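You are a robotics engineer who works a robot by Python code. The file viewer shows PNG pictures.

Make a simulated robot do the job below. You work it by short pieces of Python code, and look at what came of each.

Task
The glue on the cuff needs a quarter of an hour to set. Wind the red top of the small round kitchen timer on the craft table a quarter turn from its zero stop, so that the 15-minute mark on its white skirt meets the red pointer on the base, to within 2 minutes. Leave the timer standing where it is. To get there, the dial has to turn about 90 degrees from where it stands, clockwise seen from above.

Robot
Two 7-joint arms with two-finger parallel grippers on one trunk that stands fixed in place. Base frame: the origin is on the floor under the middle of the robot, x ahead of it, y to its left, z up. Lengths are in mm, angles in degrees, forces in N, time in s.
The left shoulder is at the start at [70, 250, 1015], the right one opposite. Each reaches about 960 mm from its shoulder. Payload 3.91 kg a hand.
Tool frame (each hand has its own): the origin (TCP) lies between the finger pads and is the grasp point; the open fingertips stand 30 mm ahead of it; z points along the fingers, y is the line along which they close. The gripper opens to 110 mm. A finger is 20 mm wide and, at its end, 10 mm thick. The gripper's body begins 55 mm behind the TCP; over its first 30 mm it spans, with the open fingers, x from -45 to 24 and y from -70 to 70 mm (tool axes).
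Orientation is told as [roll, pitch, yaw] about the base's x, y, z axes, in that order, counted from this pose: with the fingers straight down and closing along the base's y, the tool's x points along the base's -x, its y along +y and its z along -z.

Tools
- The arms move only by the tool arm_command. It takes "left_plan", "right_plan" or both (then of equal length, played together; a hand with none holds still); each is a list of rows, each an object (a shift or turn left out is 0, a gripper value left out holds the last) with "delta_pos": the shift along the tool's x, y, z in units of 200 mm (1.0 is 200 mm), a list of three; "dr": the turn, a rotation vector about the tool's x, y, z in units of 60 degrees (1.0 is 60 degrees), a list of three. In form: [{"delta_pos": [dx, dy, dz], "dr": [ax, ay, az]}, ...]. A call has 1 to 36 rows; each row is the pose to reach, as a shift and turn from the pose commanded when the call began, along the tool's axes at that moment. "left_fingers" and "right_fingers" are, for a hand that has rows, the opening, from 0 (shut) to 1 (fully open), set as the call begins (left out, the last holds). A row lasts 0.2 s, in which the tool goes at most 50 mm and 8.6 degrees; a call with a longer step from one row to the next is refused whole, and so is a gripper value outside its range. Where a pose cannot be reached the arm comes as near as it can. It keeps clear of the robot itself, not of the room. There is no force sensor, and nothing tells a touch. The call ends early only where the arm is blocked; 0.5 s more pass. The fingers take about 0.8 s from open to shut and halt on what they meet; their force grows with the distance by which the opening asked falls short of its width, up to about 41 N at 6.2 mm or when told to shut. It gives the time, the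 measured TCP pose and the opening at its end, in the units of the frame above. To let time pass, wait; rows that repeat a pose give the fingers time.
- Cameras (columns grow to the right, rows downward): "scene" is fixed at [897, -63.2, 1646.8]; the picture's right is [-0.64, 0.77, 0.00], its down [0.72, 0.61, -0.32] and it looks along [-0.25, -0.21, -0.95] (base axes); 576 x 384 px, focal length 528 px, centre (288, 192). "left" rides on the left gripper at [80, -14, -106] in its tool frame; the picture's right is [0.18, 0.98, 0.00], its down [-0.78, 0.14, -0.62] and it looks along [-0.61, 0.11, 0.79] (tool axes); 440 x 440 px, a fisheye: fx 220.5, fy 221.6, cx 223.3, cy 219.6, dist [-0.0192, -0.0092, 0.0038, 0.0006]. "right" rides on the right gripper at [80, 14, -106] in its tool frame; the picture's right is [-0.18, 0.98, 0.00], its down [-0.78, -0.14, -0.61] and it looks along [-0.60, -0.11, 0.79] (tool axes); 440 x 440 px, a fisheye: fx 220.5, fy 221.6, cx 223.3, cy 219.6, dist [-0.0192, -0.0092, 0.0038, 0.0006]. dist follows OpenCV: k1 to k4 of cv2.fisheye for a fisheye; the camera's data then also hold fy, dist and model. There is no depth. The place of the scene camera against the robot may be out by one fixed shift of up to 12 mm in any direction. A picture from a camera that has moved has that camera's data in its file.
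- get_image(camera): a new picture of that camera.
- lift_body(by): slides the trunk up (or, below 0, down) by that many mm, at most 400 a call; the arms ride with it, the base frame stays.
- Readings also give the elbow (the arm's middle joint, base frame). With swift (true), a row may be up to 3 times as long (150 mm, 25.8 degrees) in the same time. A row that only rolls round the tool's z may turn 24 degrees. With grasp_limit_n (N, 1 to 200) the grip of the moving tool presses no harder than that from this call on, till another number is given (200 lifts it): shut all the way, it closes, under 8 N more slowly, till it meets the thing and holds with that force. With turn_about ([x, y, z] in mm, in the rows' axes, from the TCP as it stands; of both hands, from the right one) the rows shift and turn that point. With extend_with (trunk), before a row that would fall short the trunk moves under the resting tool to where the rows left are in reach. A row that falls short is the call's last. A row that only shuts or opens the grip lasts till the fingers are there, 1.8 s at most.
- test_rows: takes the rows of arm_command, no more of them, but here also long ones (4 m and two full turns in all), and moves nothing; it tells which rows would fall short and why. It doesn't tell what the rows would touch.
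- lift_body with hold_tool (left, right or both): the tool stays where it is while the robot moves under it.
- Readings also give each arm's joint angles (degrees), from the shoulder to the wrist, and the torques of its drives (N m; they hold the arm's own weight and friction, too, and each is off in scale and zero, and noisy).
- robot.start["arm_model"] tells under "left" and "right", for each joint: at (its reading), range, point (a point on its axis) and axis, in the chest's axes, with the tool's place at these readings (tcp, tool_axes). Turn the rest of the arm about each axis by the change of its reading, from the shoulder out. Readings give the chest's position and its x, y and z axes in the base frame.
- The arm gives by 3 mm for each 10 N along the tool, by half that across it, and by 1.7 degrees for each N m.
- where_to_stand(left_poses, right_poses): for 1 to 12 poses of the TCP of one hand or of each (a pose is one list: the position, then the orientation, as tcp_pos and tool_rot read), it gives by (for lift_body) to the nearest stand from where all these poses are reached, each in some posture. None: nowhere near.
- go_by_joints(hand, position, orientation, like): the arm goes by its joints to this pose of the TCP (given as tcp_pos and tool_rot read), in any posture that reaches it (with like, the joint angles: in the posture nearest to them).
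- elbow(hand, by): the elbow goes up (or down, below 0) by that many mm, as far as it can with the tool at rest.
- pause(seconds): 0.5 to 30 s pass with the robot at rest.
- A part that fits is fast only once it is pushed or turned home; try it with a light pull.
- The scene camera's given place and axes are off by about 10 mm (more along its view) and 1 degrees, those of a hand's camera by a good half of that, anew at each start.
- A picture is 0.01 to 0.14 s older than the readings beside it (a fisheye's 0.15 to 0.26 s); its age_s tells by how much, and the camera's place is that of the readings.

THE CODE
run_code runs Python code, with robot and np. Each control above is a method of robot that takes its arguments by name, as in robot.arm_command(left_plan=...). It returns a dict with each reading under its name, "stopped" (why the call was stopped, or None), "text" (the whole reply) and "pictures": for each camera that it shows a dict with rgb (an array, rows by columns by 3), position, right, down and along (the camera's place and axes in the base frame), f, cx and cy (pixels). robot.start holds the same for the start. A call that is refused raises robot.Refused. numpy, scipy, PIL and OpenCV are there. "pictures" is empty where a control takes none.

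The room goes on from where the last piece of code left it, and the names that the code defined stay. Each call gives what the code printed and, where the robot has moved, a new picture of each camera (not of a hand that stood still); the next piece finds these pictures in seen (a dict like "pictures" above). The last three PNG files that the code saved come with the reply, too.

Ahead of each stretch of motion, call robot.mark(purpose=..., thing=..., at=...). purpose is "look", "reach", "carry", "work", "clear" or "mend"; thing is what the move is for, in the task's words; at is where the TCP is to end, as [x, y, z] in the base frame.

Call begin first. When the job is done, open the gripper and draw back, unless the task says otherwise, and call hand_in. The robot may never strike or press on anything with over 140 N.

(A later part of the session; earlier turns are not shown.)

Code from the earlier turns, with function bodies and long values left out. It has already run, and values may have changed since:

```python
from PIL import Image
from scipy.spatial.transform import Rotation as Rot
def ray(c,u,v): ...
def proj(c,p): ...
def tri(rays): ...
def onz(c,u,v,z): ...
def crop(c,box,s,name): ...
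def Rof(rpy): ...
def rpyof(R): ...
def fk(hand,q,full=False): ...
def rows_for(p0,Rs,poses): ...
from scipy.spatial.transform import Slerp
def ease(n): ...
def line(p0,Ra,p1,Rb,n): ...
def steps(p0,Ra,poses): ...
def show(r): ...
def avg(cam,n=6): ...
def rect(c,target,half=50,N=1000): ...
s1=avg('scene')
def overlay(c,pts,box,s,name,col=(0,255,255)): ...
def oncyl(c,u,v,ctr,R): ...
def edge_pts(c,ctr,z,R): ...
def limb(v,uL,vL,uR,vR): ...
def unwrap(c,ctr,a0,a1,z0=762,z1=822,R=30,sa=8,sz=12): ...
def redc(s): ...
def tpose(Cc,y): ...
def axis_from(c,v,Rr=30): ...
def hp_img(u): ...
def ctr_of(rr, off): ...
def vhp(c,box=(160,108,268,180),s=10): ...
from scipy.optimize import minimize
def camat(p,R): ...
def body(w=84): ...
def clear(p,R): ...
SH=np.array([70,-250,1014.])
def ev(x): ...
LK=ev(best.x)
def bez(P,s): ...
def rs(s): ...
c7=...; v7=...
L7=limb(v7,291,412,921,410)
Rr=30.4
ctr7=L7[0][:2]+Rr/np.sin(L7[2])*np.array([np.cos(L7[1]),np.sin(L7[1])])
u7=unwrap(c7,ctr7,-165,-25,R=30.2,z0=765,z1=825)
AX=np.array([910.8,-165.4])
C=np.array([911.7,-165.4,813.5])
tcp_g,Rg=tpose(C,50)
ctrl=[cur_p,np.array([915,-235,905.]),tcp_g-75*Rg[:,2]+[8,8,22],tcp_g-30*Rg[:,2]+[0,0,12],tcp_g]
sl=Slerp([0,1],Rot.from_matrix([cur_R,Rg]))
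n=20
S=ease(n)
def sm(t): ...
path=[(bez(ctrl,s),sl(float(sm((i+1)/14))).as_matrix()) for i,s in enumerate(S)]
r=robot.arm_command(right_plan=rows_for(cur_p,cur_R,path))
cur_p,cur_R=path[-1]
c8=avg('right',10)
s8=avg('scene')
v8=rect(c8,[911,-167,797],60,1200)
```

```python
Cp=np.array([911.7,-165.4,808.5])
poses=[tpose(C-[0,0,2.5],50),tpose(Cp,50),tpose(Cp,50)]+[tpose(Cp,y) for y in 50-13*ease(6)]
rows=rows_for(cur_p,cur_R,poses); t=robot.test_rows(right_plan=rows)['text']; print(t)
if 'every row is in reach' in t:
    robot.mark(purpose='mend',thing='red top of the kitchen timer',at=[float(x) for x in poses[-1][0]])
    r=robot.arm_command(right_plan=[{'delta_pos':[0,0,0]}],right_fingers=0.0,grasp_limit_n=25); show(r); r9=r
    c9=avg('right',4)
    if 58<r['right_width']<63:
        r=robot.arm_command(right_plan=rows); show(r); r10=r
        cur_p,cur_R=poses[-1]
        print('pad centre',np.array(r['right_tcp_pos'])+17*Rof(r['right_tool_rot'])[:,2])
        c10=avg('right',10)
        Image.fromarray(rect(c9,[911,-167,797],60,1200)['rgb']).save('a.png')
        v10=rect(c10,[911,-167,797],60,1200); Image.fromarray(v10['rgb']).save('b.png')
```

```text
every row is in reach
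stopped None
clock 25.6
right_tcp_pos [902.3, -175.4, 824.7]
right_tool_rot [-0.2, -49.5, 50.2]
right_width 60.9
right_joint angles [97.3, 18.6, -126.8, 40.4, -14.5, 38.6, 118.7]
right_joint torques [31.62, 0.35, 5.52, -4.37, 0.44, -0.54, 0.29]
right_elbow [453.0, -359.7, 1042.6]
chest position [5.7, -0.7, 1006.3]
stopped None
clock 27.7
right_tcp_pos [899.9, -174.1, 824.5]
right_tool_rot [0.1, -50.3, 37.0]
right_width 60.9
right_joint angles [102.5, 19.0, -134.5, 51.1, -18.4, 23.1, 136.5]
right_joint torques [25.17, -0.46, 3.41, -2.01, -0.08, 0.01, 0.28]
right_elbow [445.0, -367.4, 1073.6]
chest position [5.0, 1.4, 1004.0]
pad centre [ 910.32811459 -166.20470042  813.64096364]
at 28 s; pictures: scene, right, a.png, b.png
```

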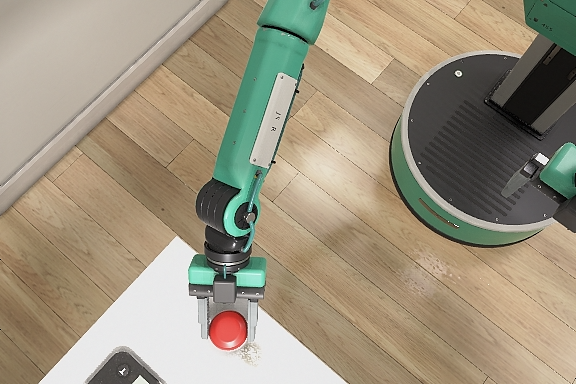

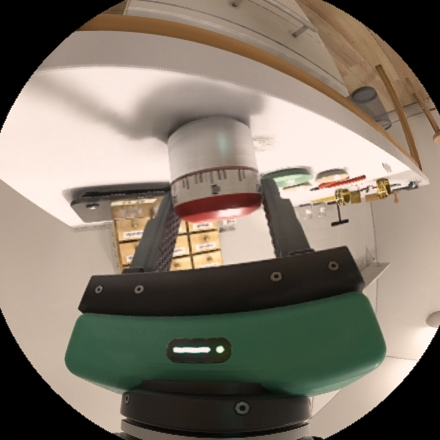

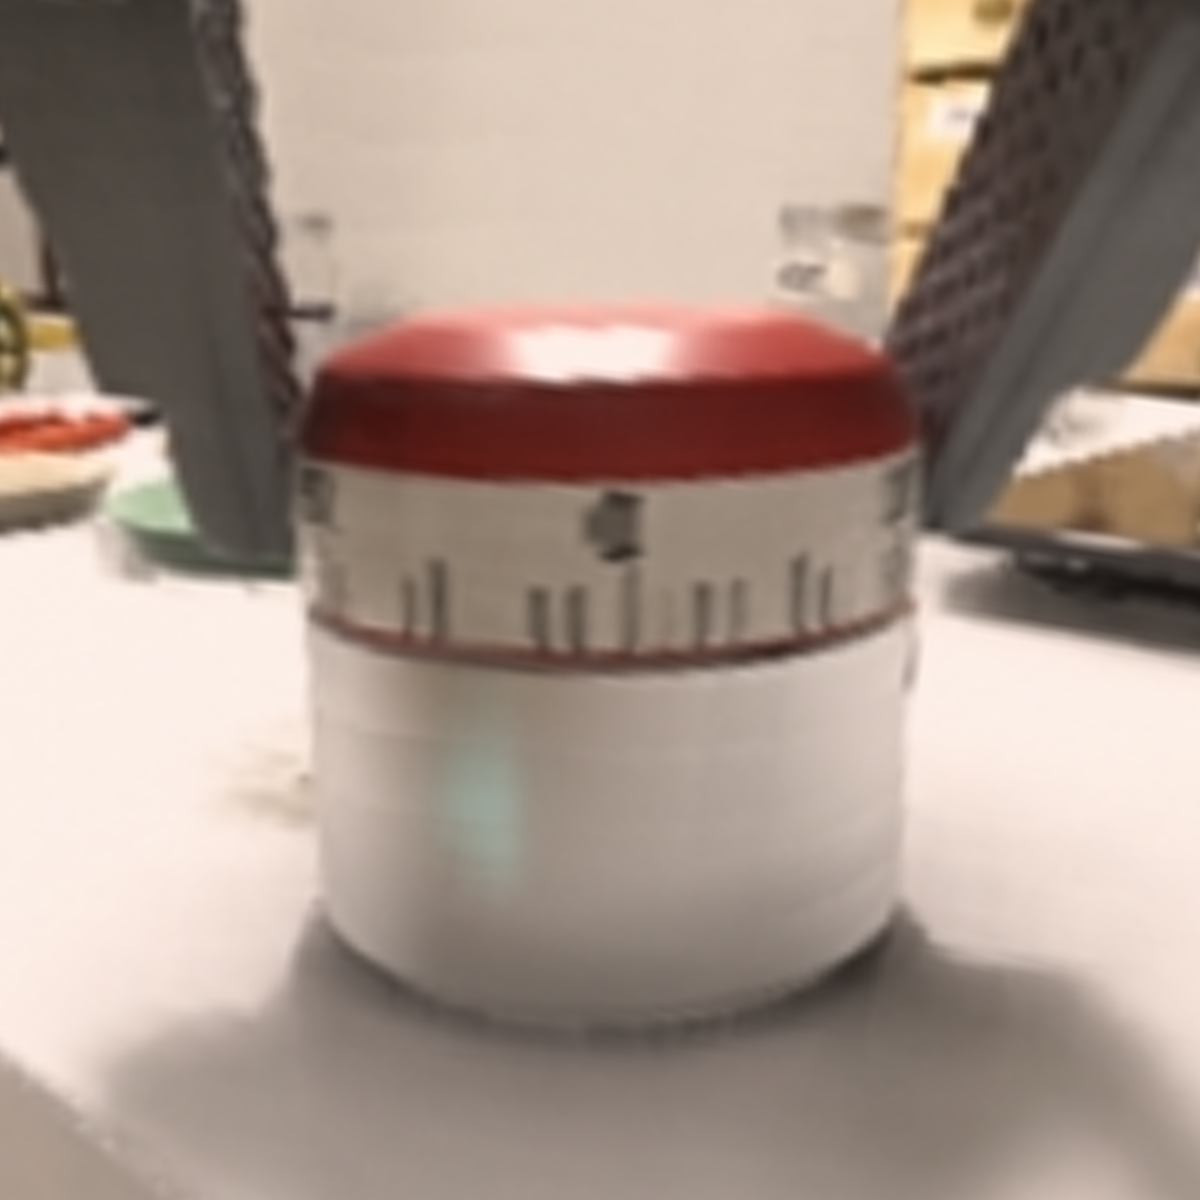

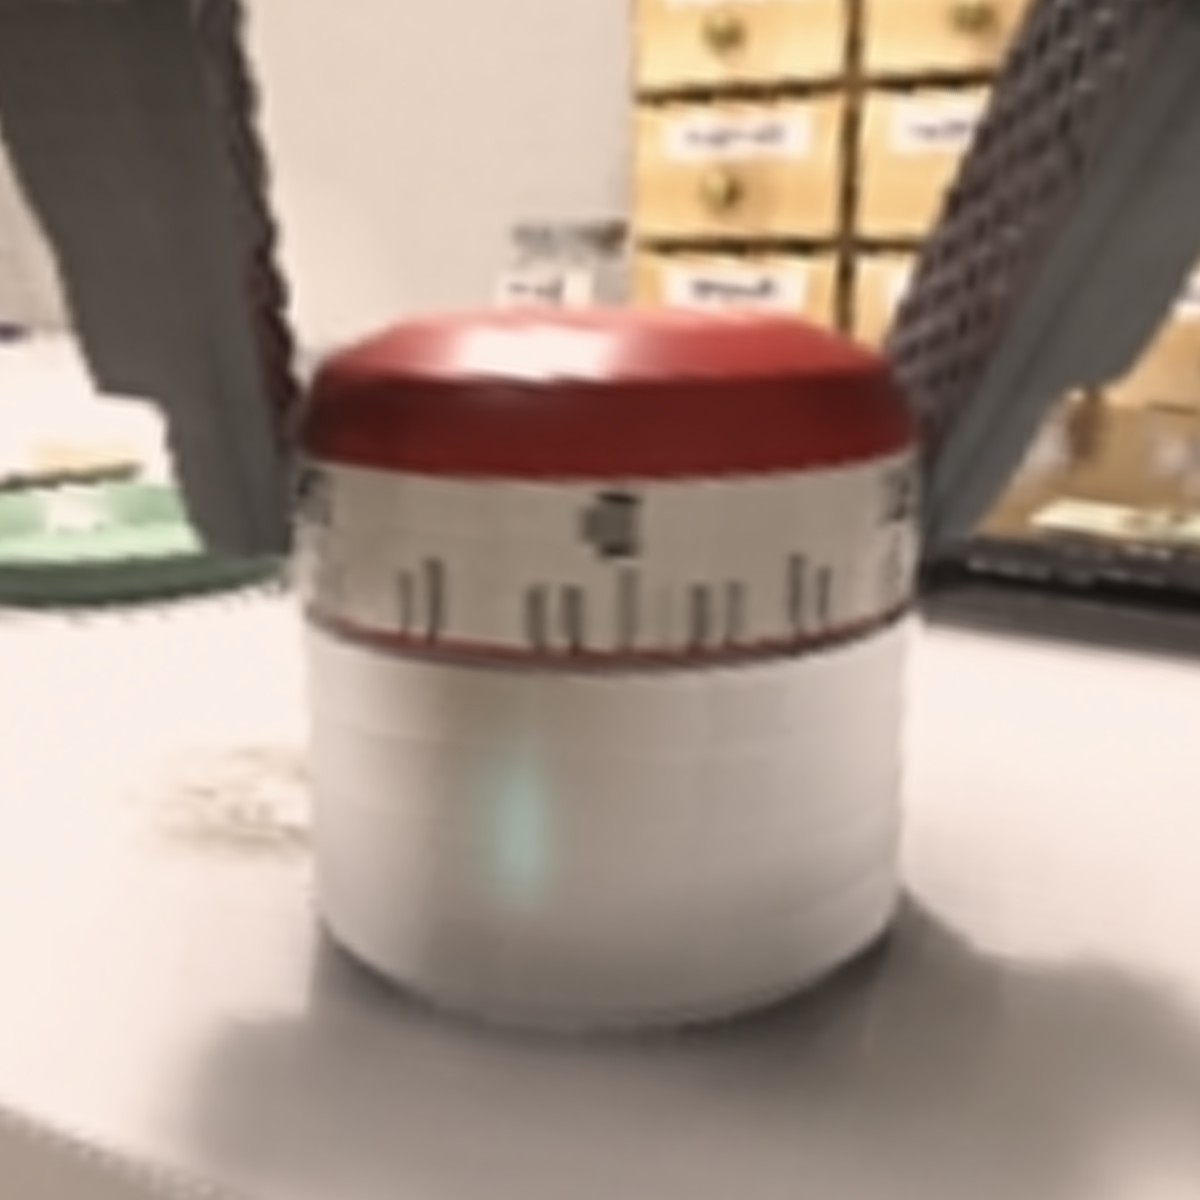

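```python
a=np.radians(-57);PT=np.array([AX[0]+30*np.cos(a),AX[1]+30*np.sin(a),797]);PN=np.array([np.cos(a),np.sin(a),0])
best=None
for e0 in (look40,look55,LK):
    x0=np.r_[e0['p']/100+[-.2,-.2,.1],Rot.from_matrix(e0['R']@cur_R.T).as_rotvec()]
    def cons(x):
        e=ev(x);u=e['uv']
        return np.array([(e['face']-0.52)*5,(215-e['D'])/50,(750-e['wr'])/30,(e['cl'][0]-65)/30,(e['cl'][1]-45)/30,(40-e['el'])/20,
          *((172-np.hypot(u[:,0]-223,u[:,1]-220))/50),*((155-u[:,1])/50)])
    s=minimize(lambda x:np.linalg.norm(x[3:])+np.linalg.norm(x[:3]*100-cur_p)/300,x0,constraints={'type':'ineq','fun':cons},method='SLSQP',options={'maxiter':200})
    print(cons(s.x).min(),s.fun)
    if cons(s.x).min()>-0.05 and (best is None or s.fun<best.fun): best=s
LK2=ev(best.x);print({k:np.round(v,2).tolist() for k,v in LK2.items() if k!='R'},np.round(rpyof(LK2['R']),1))
p0=cur_p+[0,0,5.]
ctrl=[p0,p0-30*cur_R[:,2]+[0,0,20],p0-70*cur_R[:,2]+[8,0,35],LK2['p']]
sl=Slerp([0,1],Rot.from_matrix([cur_R,LK2['R']]))
n=16;S=ease(n)
path=[(bez(ctrl,s),sl(float(sm((i+1-4)/12))).as_matrix()) for i,s in enumerate(S)]
print(steps(p0,cur_R,path))
for p,R in path: print(np.round(p),np.round(clear(p,R)),round(np.linalg.norm(p-190*R[:,2]-SH)))
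print(robot.test_rows(right_plan=rows_for(cur_p,cur_R,path))['text'])
```

```text
-1.0776027514758368e-07 0.8124093635023443
-1.6801183330509654e-07 0.9618030951649146
-4.479194792850194e-11 0.8124092241145672
{'p': [951.12, -311.41, 864.65], 'D': 215.0, 'face': 0.52, 'uv': [[356.91, 147.25], [380.59, 153.87]], 'wr': 750.0, 'cl': [65.0, 45.0], 'cam': [839.1, -381.04, 843.81], 'el': 12.57, 'rot': 17.2} [-26.1 -58.1  58.6]
(np.float64(21.82405642160061), np.float64(2.1172286822163846))
[ 901. -174.  826.] [11. 33.] 717
[ 899. -175.  829.] [10. 36.] 716
[ 898. -176.  833.] [10. 40.] 714
[ 895. -179.  839.] [10. 46.] 711
[ 892. -182.  847.] [10. 54.] 706
[ 888. -188.  856.] [ 9. 63.] 700
[ 887. -196.  866.] [12. 72.] 696
[ 888. -208.  874.] [18. 79.] 694
[ 892. -223.  879.] [21. 83.] 696
[ 901. -240.  881.] [22. 83.] 703
[ 912. -259.  879.] [23. 80.] 713
[ 924. -276.  876.] [32. 72.] 724
[ 935. -290.  872.] [45. 62.] 734
[ 943. -301.  869.] [54. 53.] 742
[ 948. -307.  866.] [60. 48.] 747
[ 951. -311.  865.] [65. 45.] 750
every row is in reach
at 28 s; pictures: scene
```

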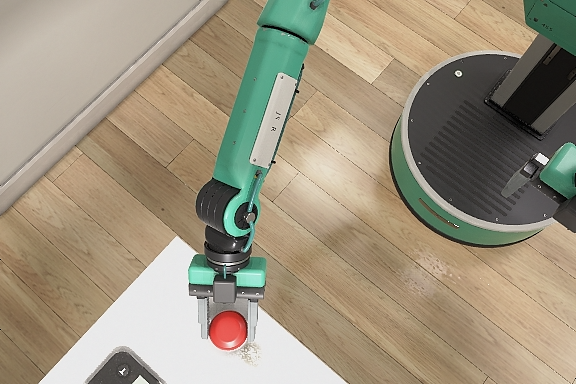

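```python
pe=LK2['p']+[0,0,14]
ctrl=[p0,p0-30*cur_R[:,2]+[0,0,30],p0-65*cur_R[:,2]+[10,8,55],pe]
path=[(bez(ctrl,s),sl(float(sm((i+1-4)/12))).as_matrix()) for i,s in enumerate(S)]
print(steps(p0,cur_R,path),[np.round(clear(p,R)).tolist() for p,R in path])
t=robot.test_rows(right_plan=rows_for(cur_p,cur_R,path))['text'];print(t)
if 'every row is in reach' in t:
    robot.mark(purpose='clear',thing='red top of the kitchen timer',at=[float(x) for x in pe])
    r=robot.arm_command(right_plan=rows_for(cur_p,cur_R,[(cur_p+[0,0,2.5],cur_R),(p0,cur_R),(p0,cur_R)]),right_fingers=1.0); show(r)
    cur_p=p0
    if r['right_width']>78 and not r['stopped']:
        B=body(110); print([np.round(clear(p,R)).tolist() for p,R in path])
        r=robot.arm_command(right_plan=rows_for(cur_p,cur_R,path)); show(r); r11=r
        cur_p,cur_R=path[-1]
        c11=avg('right',12); s11=avg('scene')
        v11=rect(c11,[911,-167,797],60,1200); Image.fromarray(v11['rgb']).save('a.png')
        print(redc(s11),redc(s1))
```

```text
(np.float64(22.16406275976739), np.float64(2.1172286822163846)) [[11.0, 34.0], [10.0, 37.0], [10.0, 42.0], [10.0, 49.0], [10.0, 59.0], [12.0, 70.0], [21.0, 81.0], [29.0, 91.0], [34.0, 96.0], [36.0, 98.0], [34.0, 94.0], [39.0, 85.0], [49.0, 75.0], [59.0, 67.0], [66.0, 62.0], [70.0, 59.0]]
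every row is in reach
stopped None
clock 28.4
right_tcp_pos [899.1, -172.9, 826.1]
right_tool_rot [-0.4, -50.0, 37.3]
right_width 109.9
right_joint angles [103.1, 18.8, -135.2, 51.7, -18.6, 22.9, 137.1]
right_joint torques [30.45, -0.8, 5.77, -3.8, 0.23, -0.56, 0.41]
right_elbow [442.6, -367.8, 1078.8]
chest position [4.8, -0.0, 1004.7]
[[24.0, 34.0], [23.0, 37.0], [23.0, 42.0], [23.0, 49.0], [23.0, 59.0], [23.0, 70.0], [26.0, 81.0], [30.0, 90.0], [34.0, 95.0], [34.0, 96.0], [32.0, 94.0], [31.0, 85.0], [38.0, 75.0], [47.0, 67.0], [53.0, 62.0], [58.0, 59.0]]
stopped None
clock 32.6
right_tcp_pos [949.9, -309.3, 879.0]
right_tool_rot [-25.7, -58.0, 58.4]
right_width 109.9
right_joint angles [96.3, 26.8, -118.5, 37.3, -19.7, 27.1, 111.1]
right_joint torques [30.45, -0.33, 5.02, -2.03, 0.24, -0.57, 0.34]
right_elbow [434.8, -416.1, 1031.9]
chest position [5.0, -0.3, 1004.8]
(array([ 908.4, -173.4,  814. ]), 1268) (array([ 909.9, -176. ,  814. ]), 1269)
at 33 s; pictures: scene, right, a.png
```

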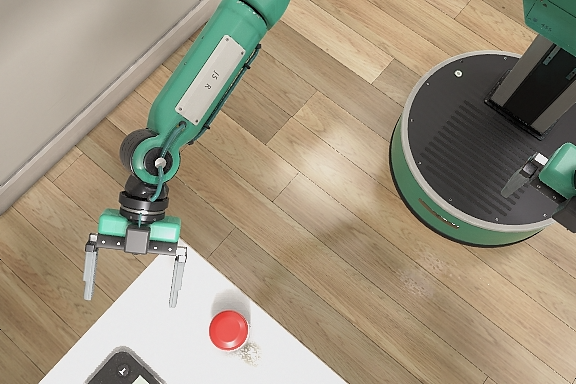

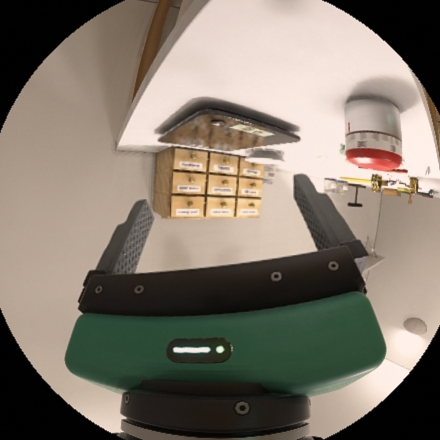

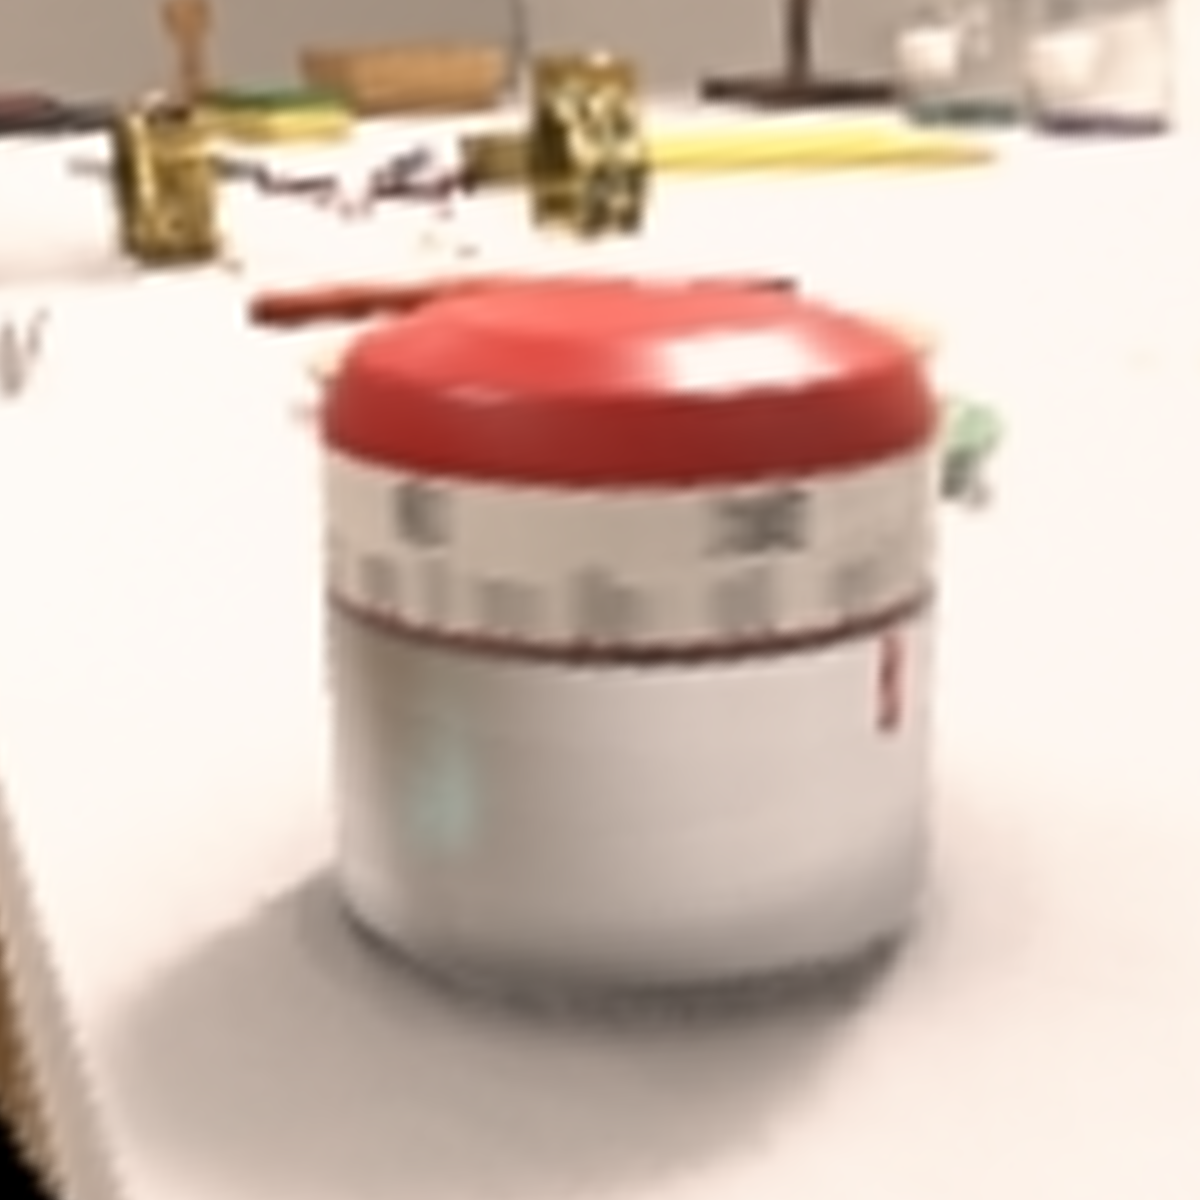

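```python
L=limb(v11,321,425,939,412);Rr=30.4
ctr=L[0][:2]+Rr/np.sin(L[2])*np.array([np.cos(L[1]),np.sin(L[1])]);print(ctr)
A={n:oncyl(v11,u,v,ctr,Rr-0.2)[1] for n,(u,v) in dict(t0=(433,590),t5=(594,600),t10=(760,595),n10=(760,520),ptr=(891,655),ptr2=(890,720)).items()}
print(A,'minutes:',(A['ptr']-A['t0'])/6,5+(A['ptr']-A['t5'])/6,10+(A['ptr']-A['t10'])/6)
Image.fromarray(np.clip(unwrap(c11,ctr,-170,-30,R=30.2,z0=765,z1=825),0,255).astype(np.uint8)).save('a.png')
```

```text
[ 914.84667839 -164.97385109]
{'t0': np.float64(-146.10990507630908), 't5': np.float64(-116.00090739570534), 't10': np.float64(-87.46070690796653), 'n10': np.float64(-87.72577363892191), 'ptr': np.float64(-55.24619550537428), 'ptr2': np.float64(-54.76548636980396)} minutes: 15.143951595155798 15.125785315055177 15.369085233765375
at 33 s; pictures: a.png
```

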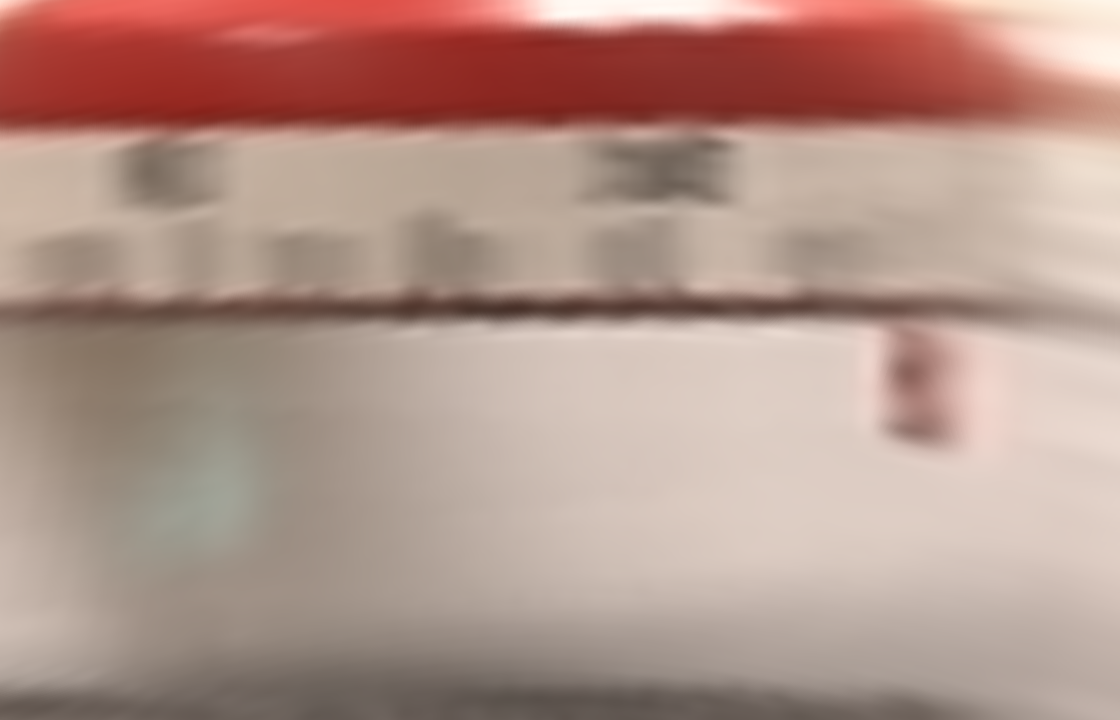

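Request:
hand_in()

```text
Handed in.
```

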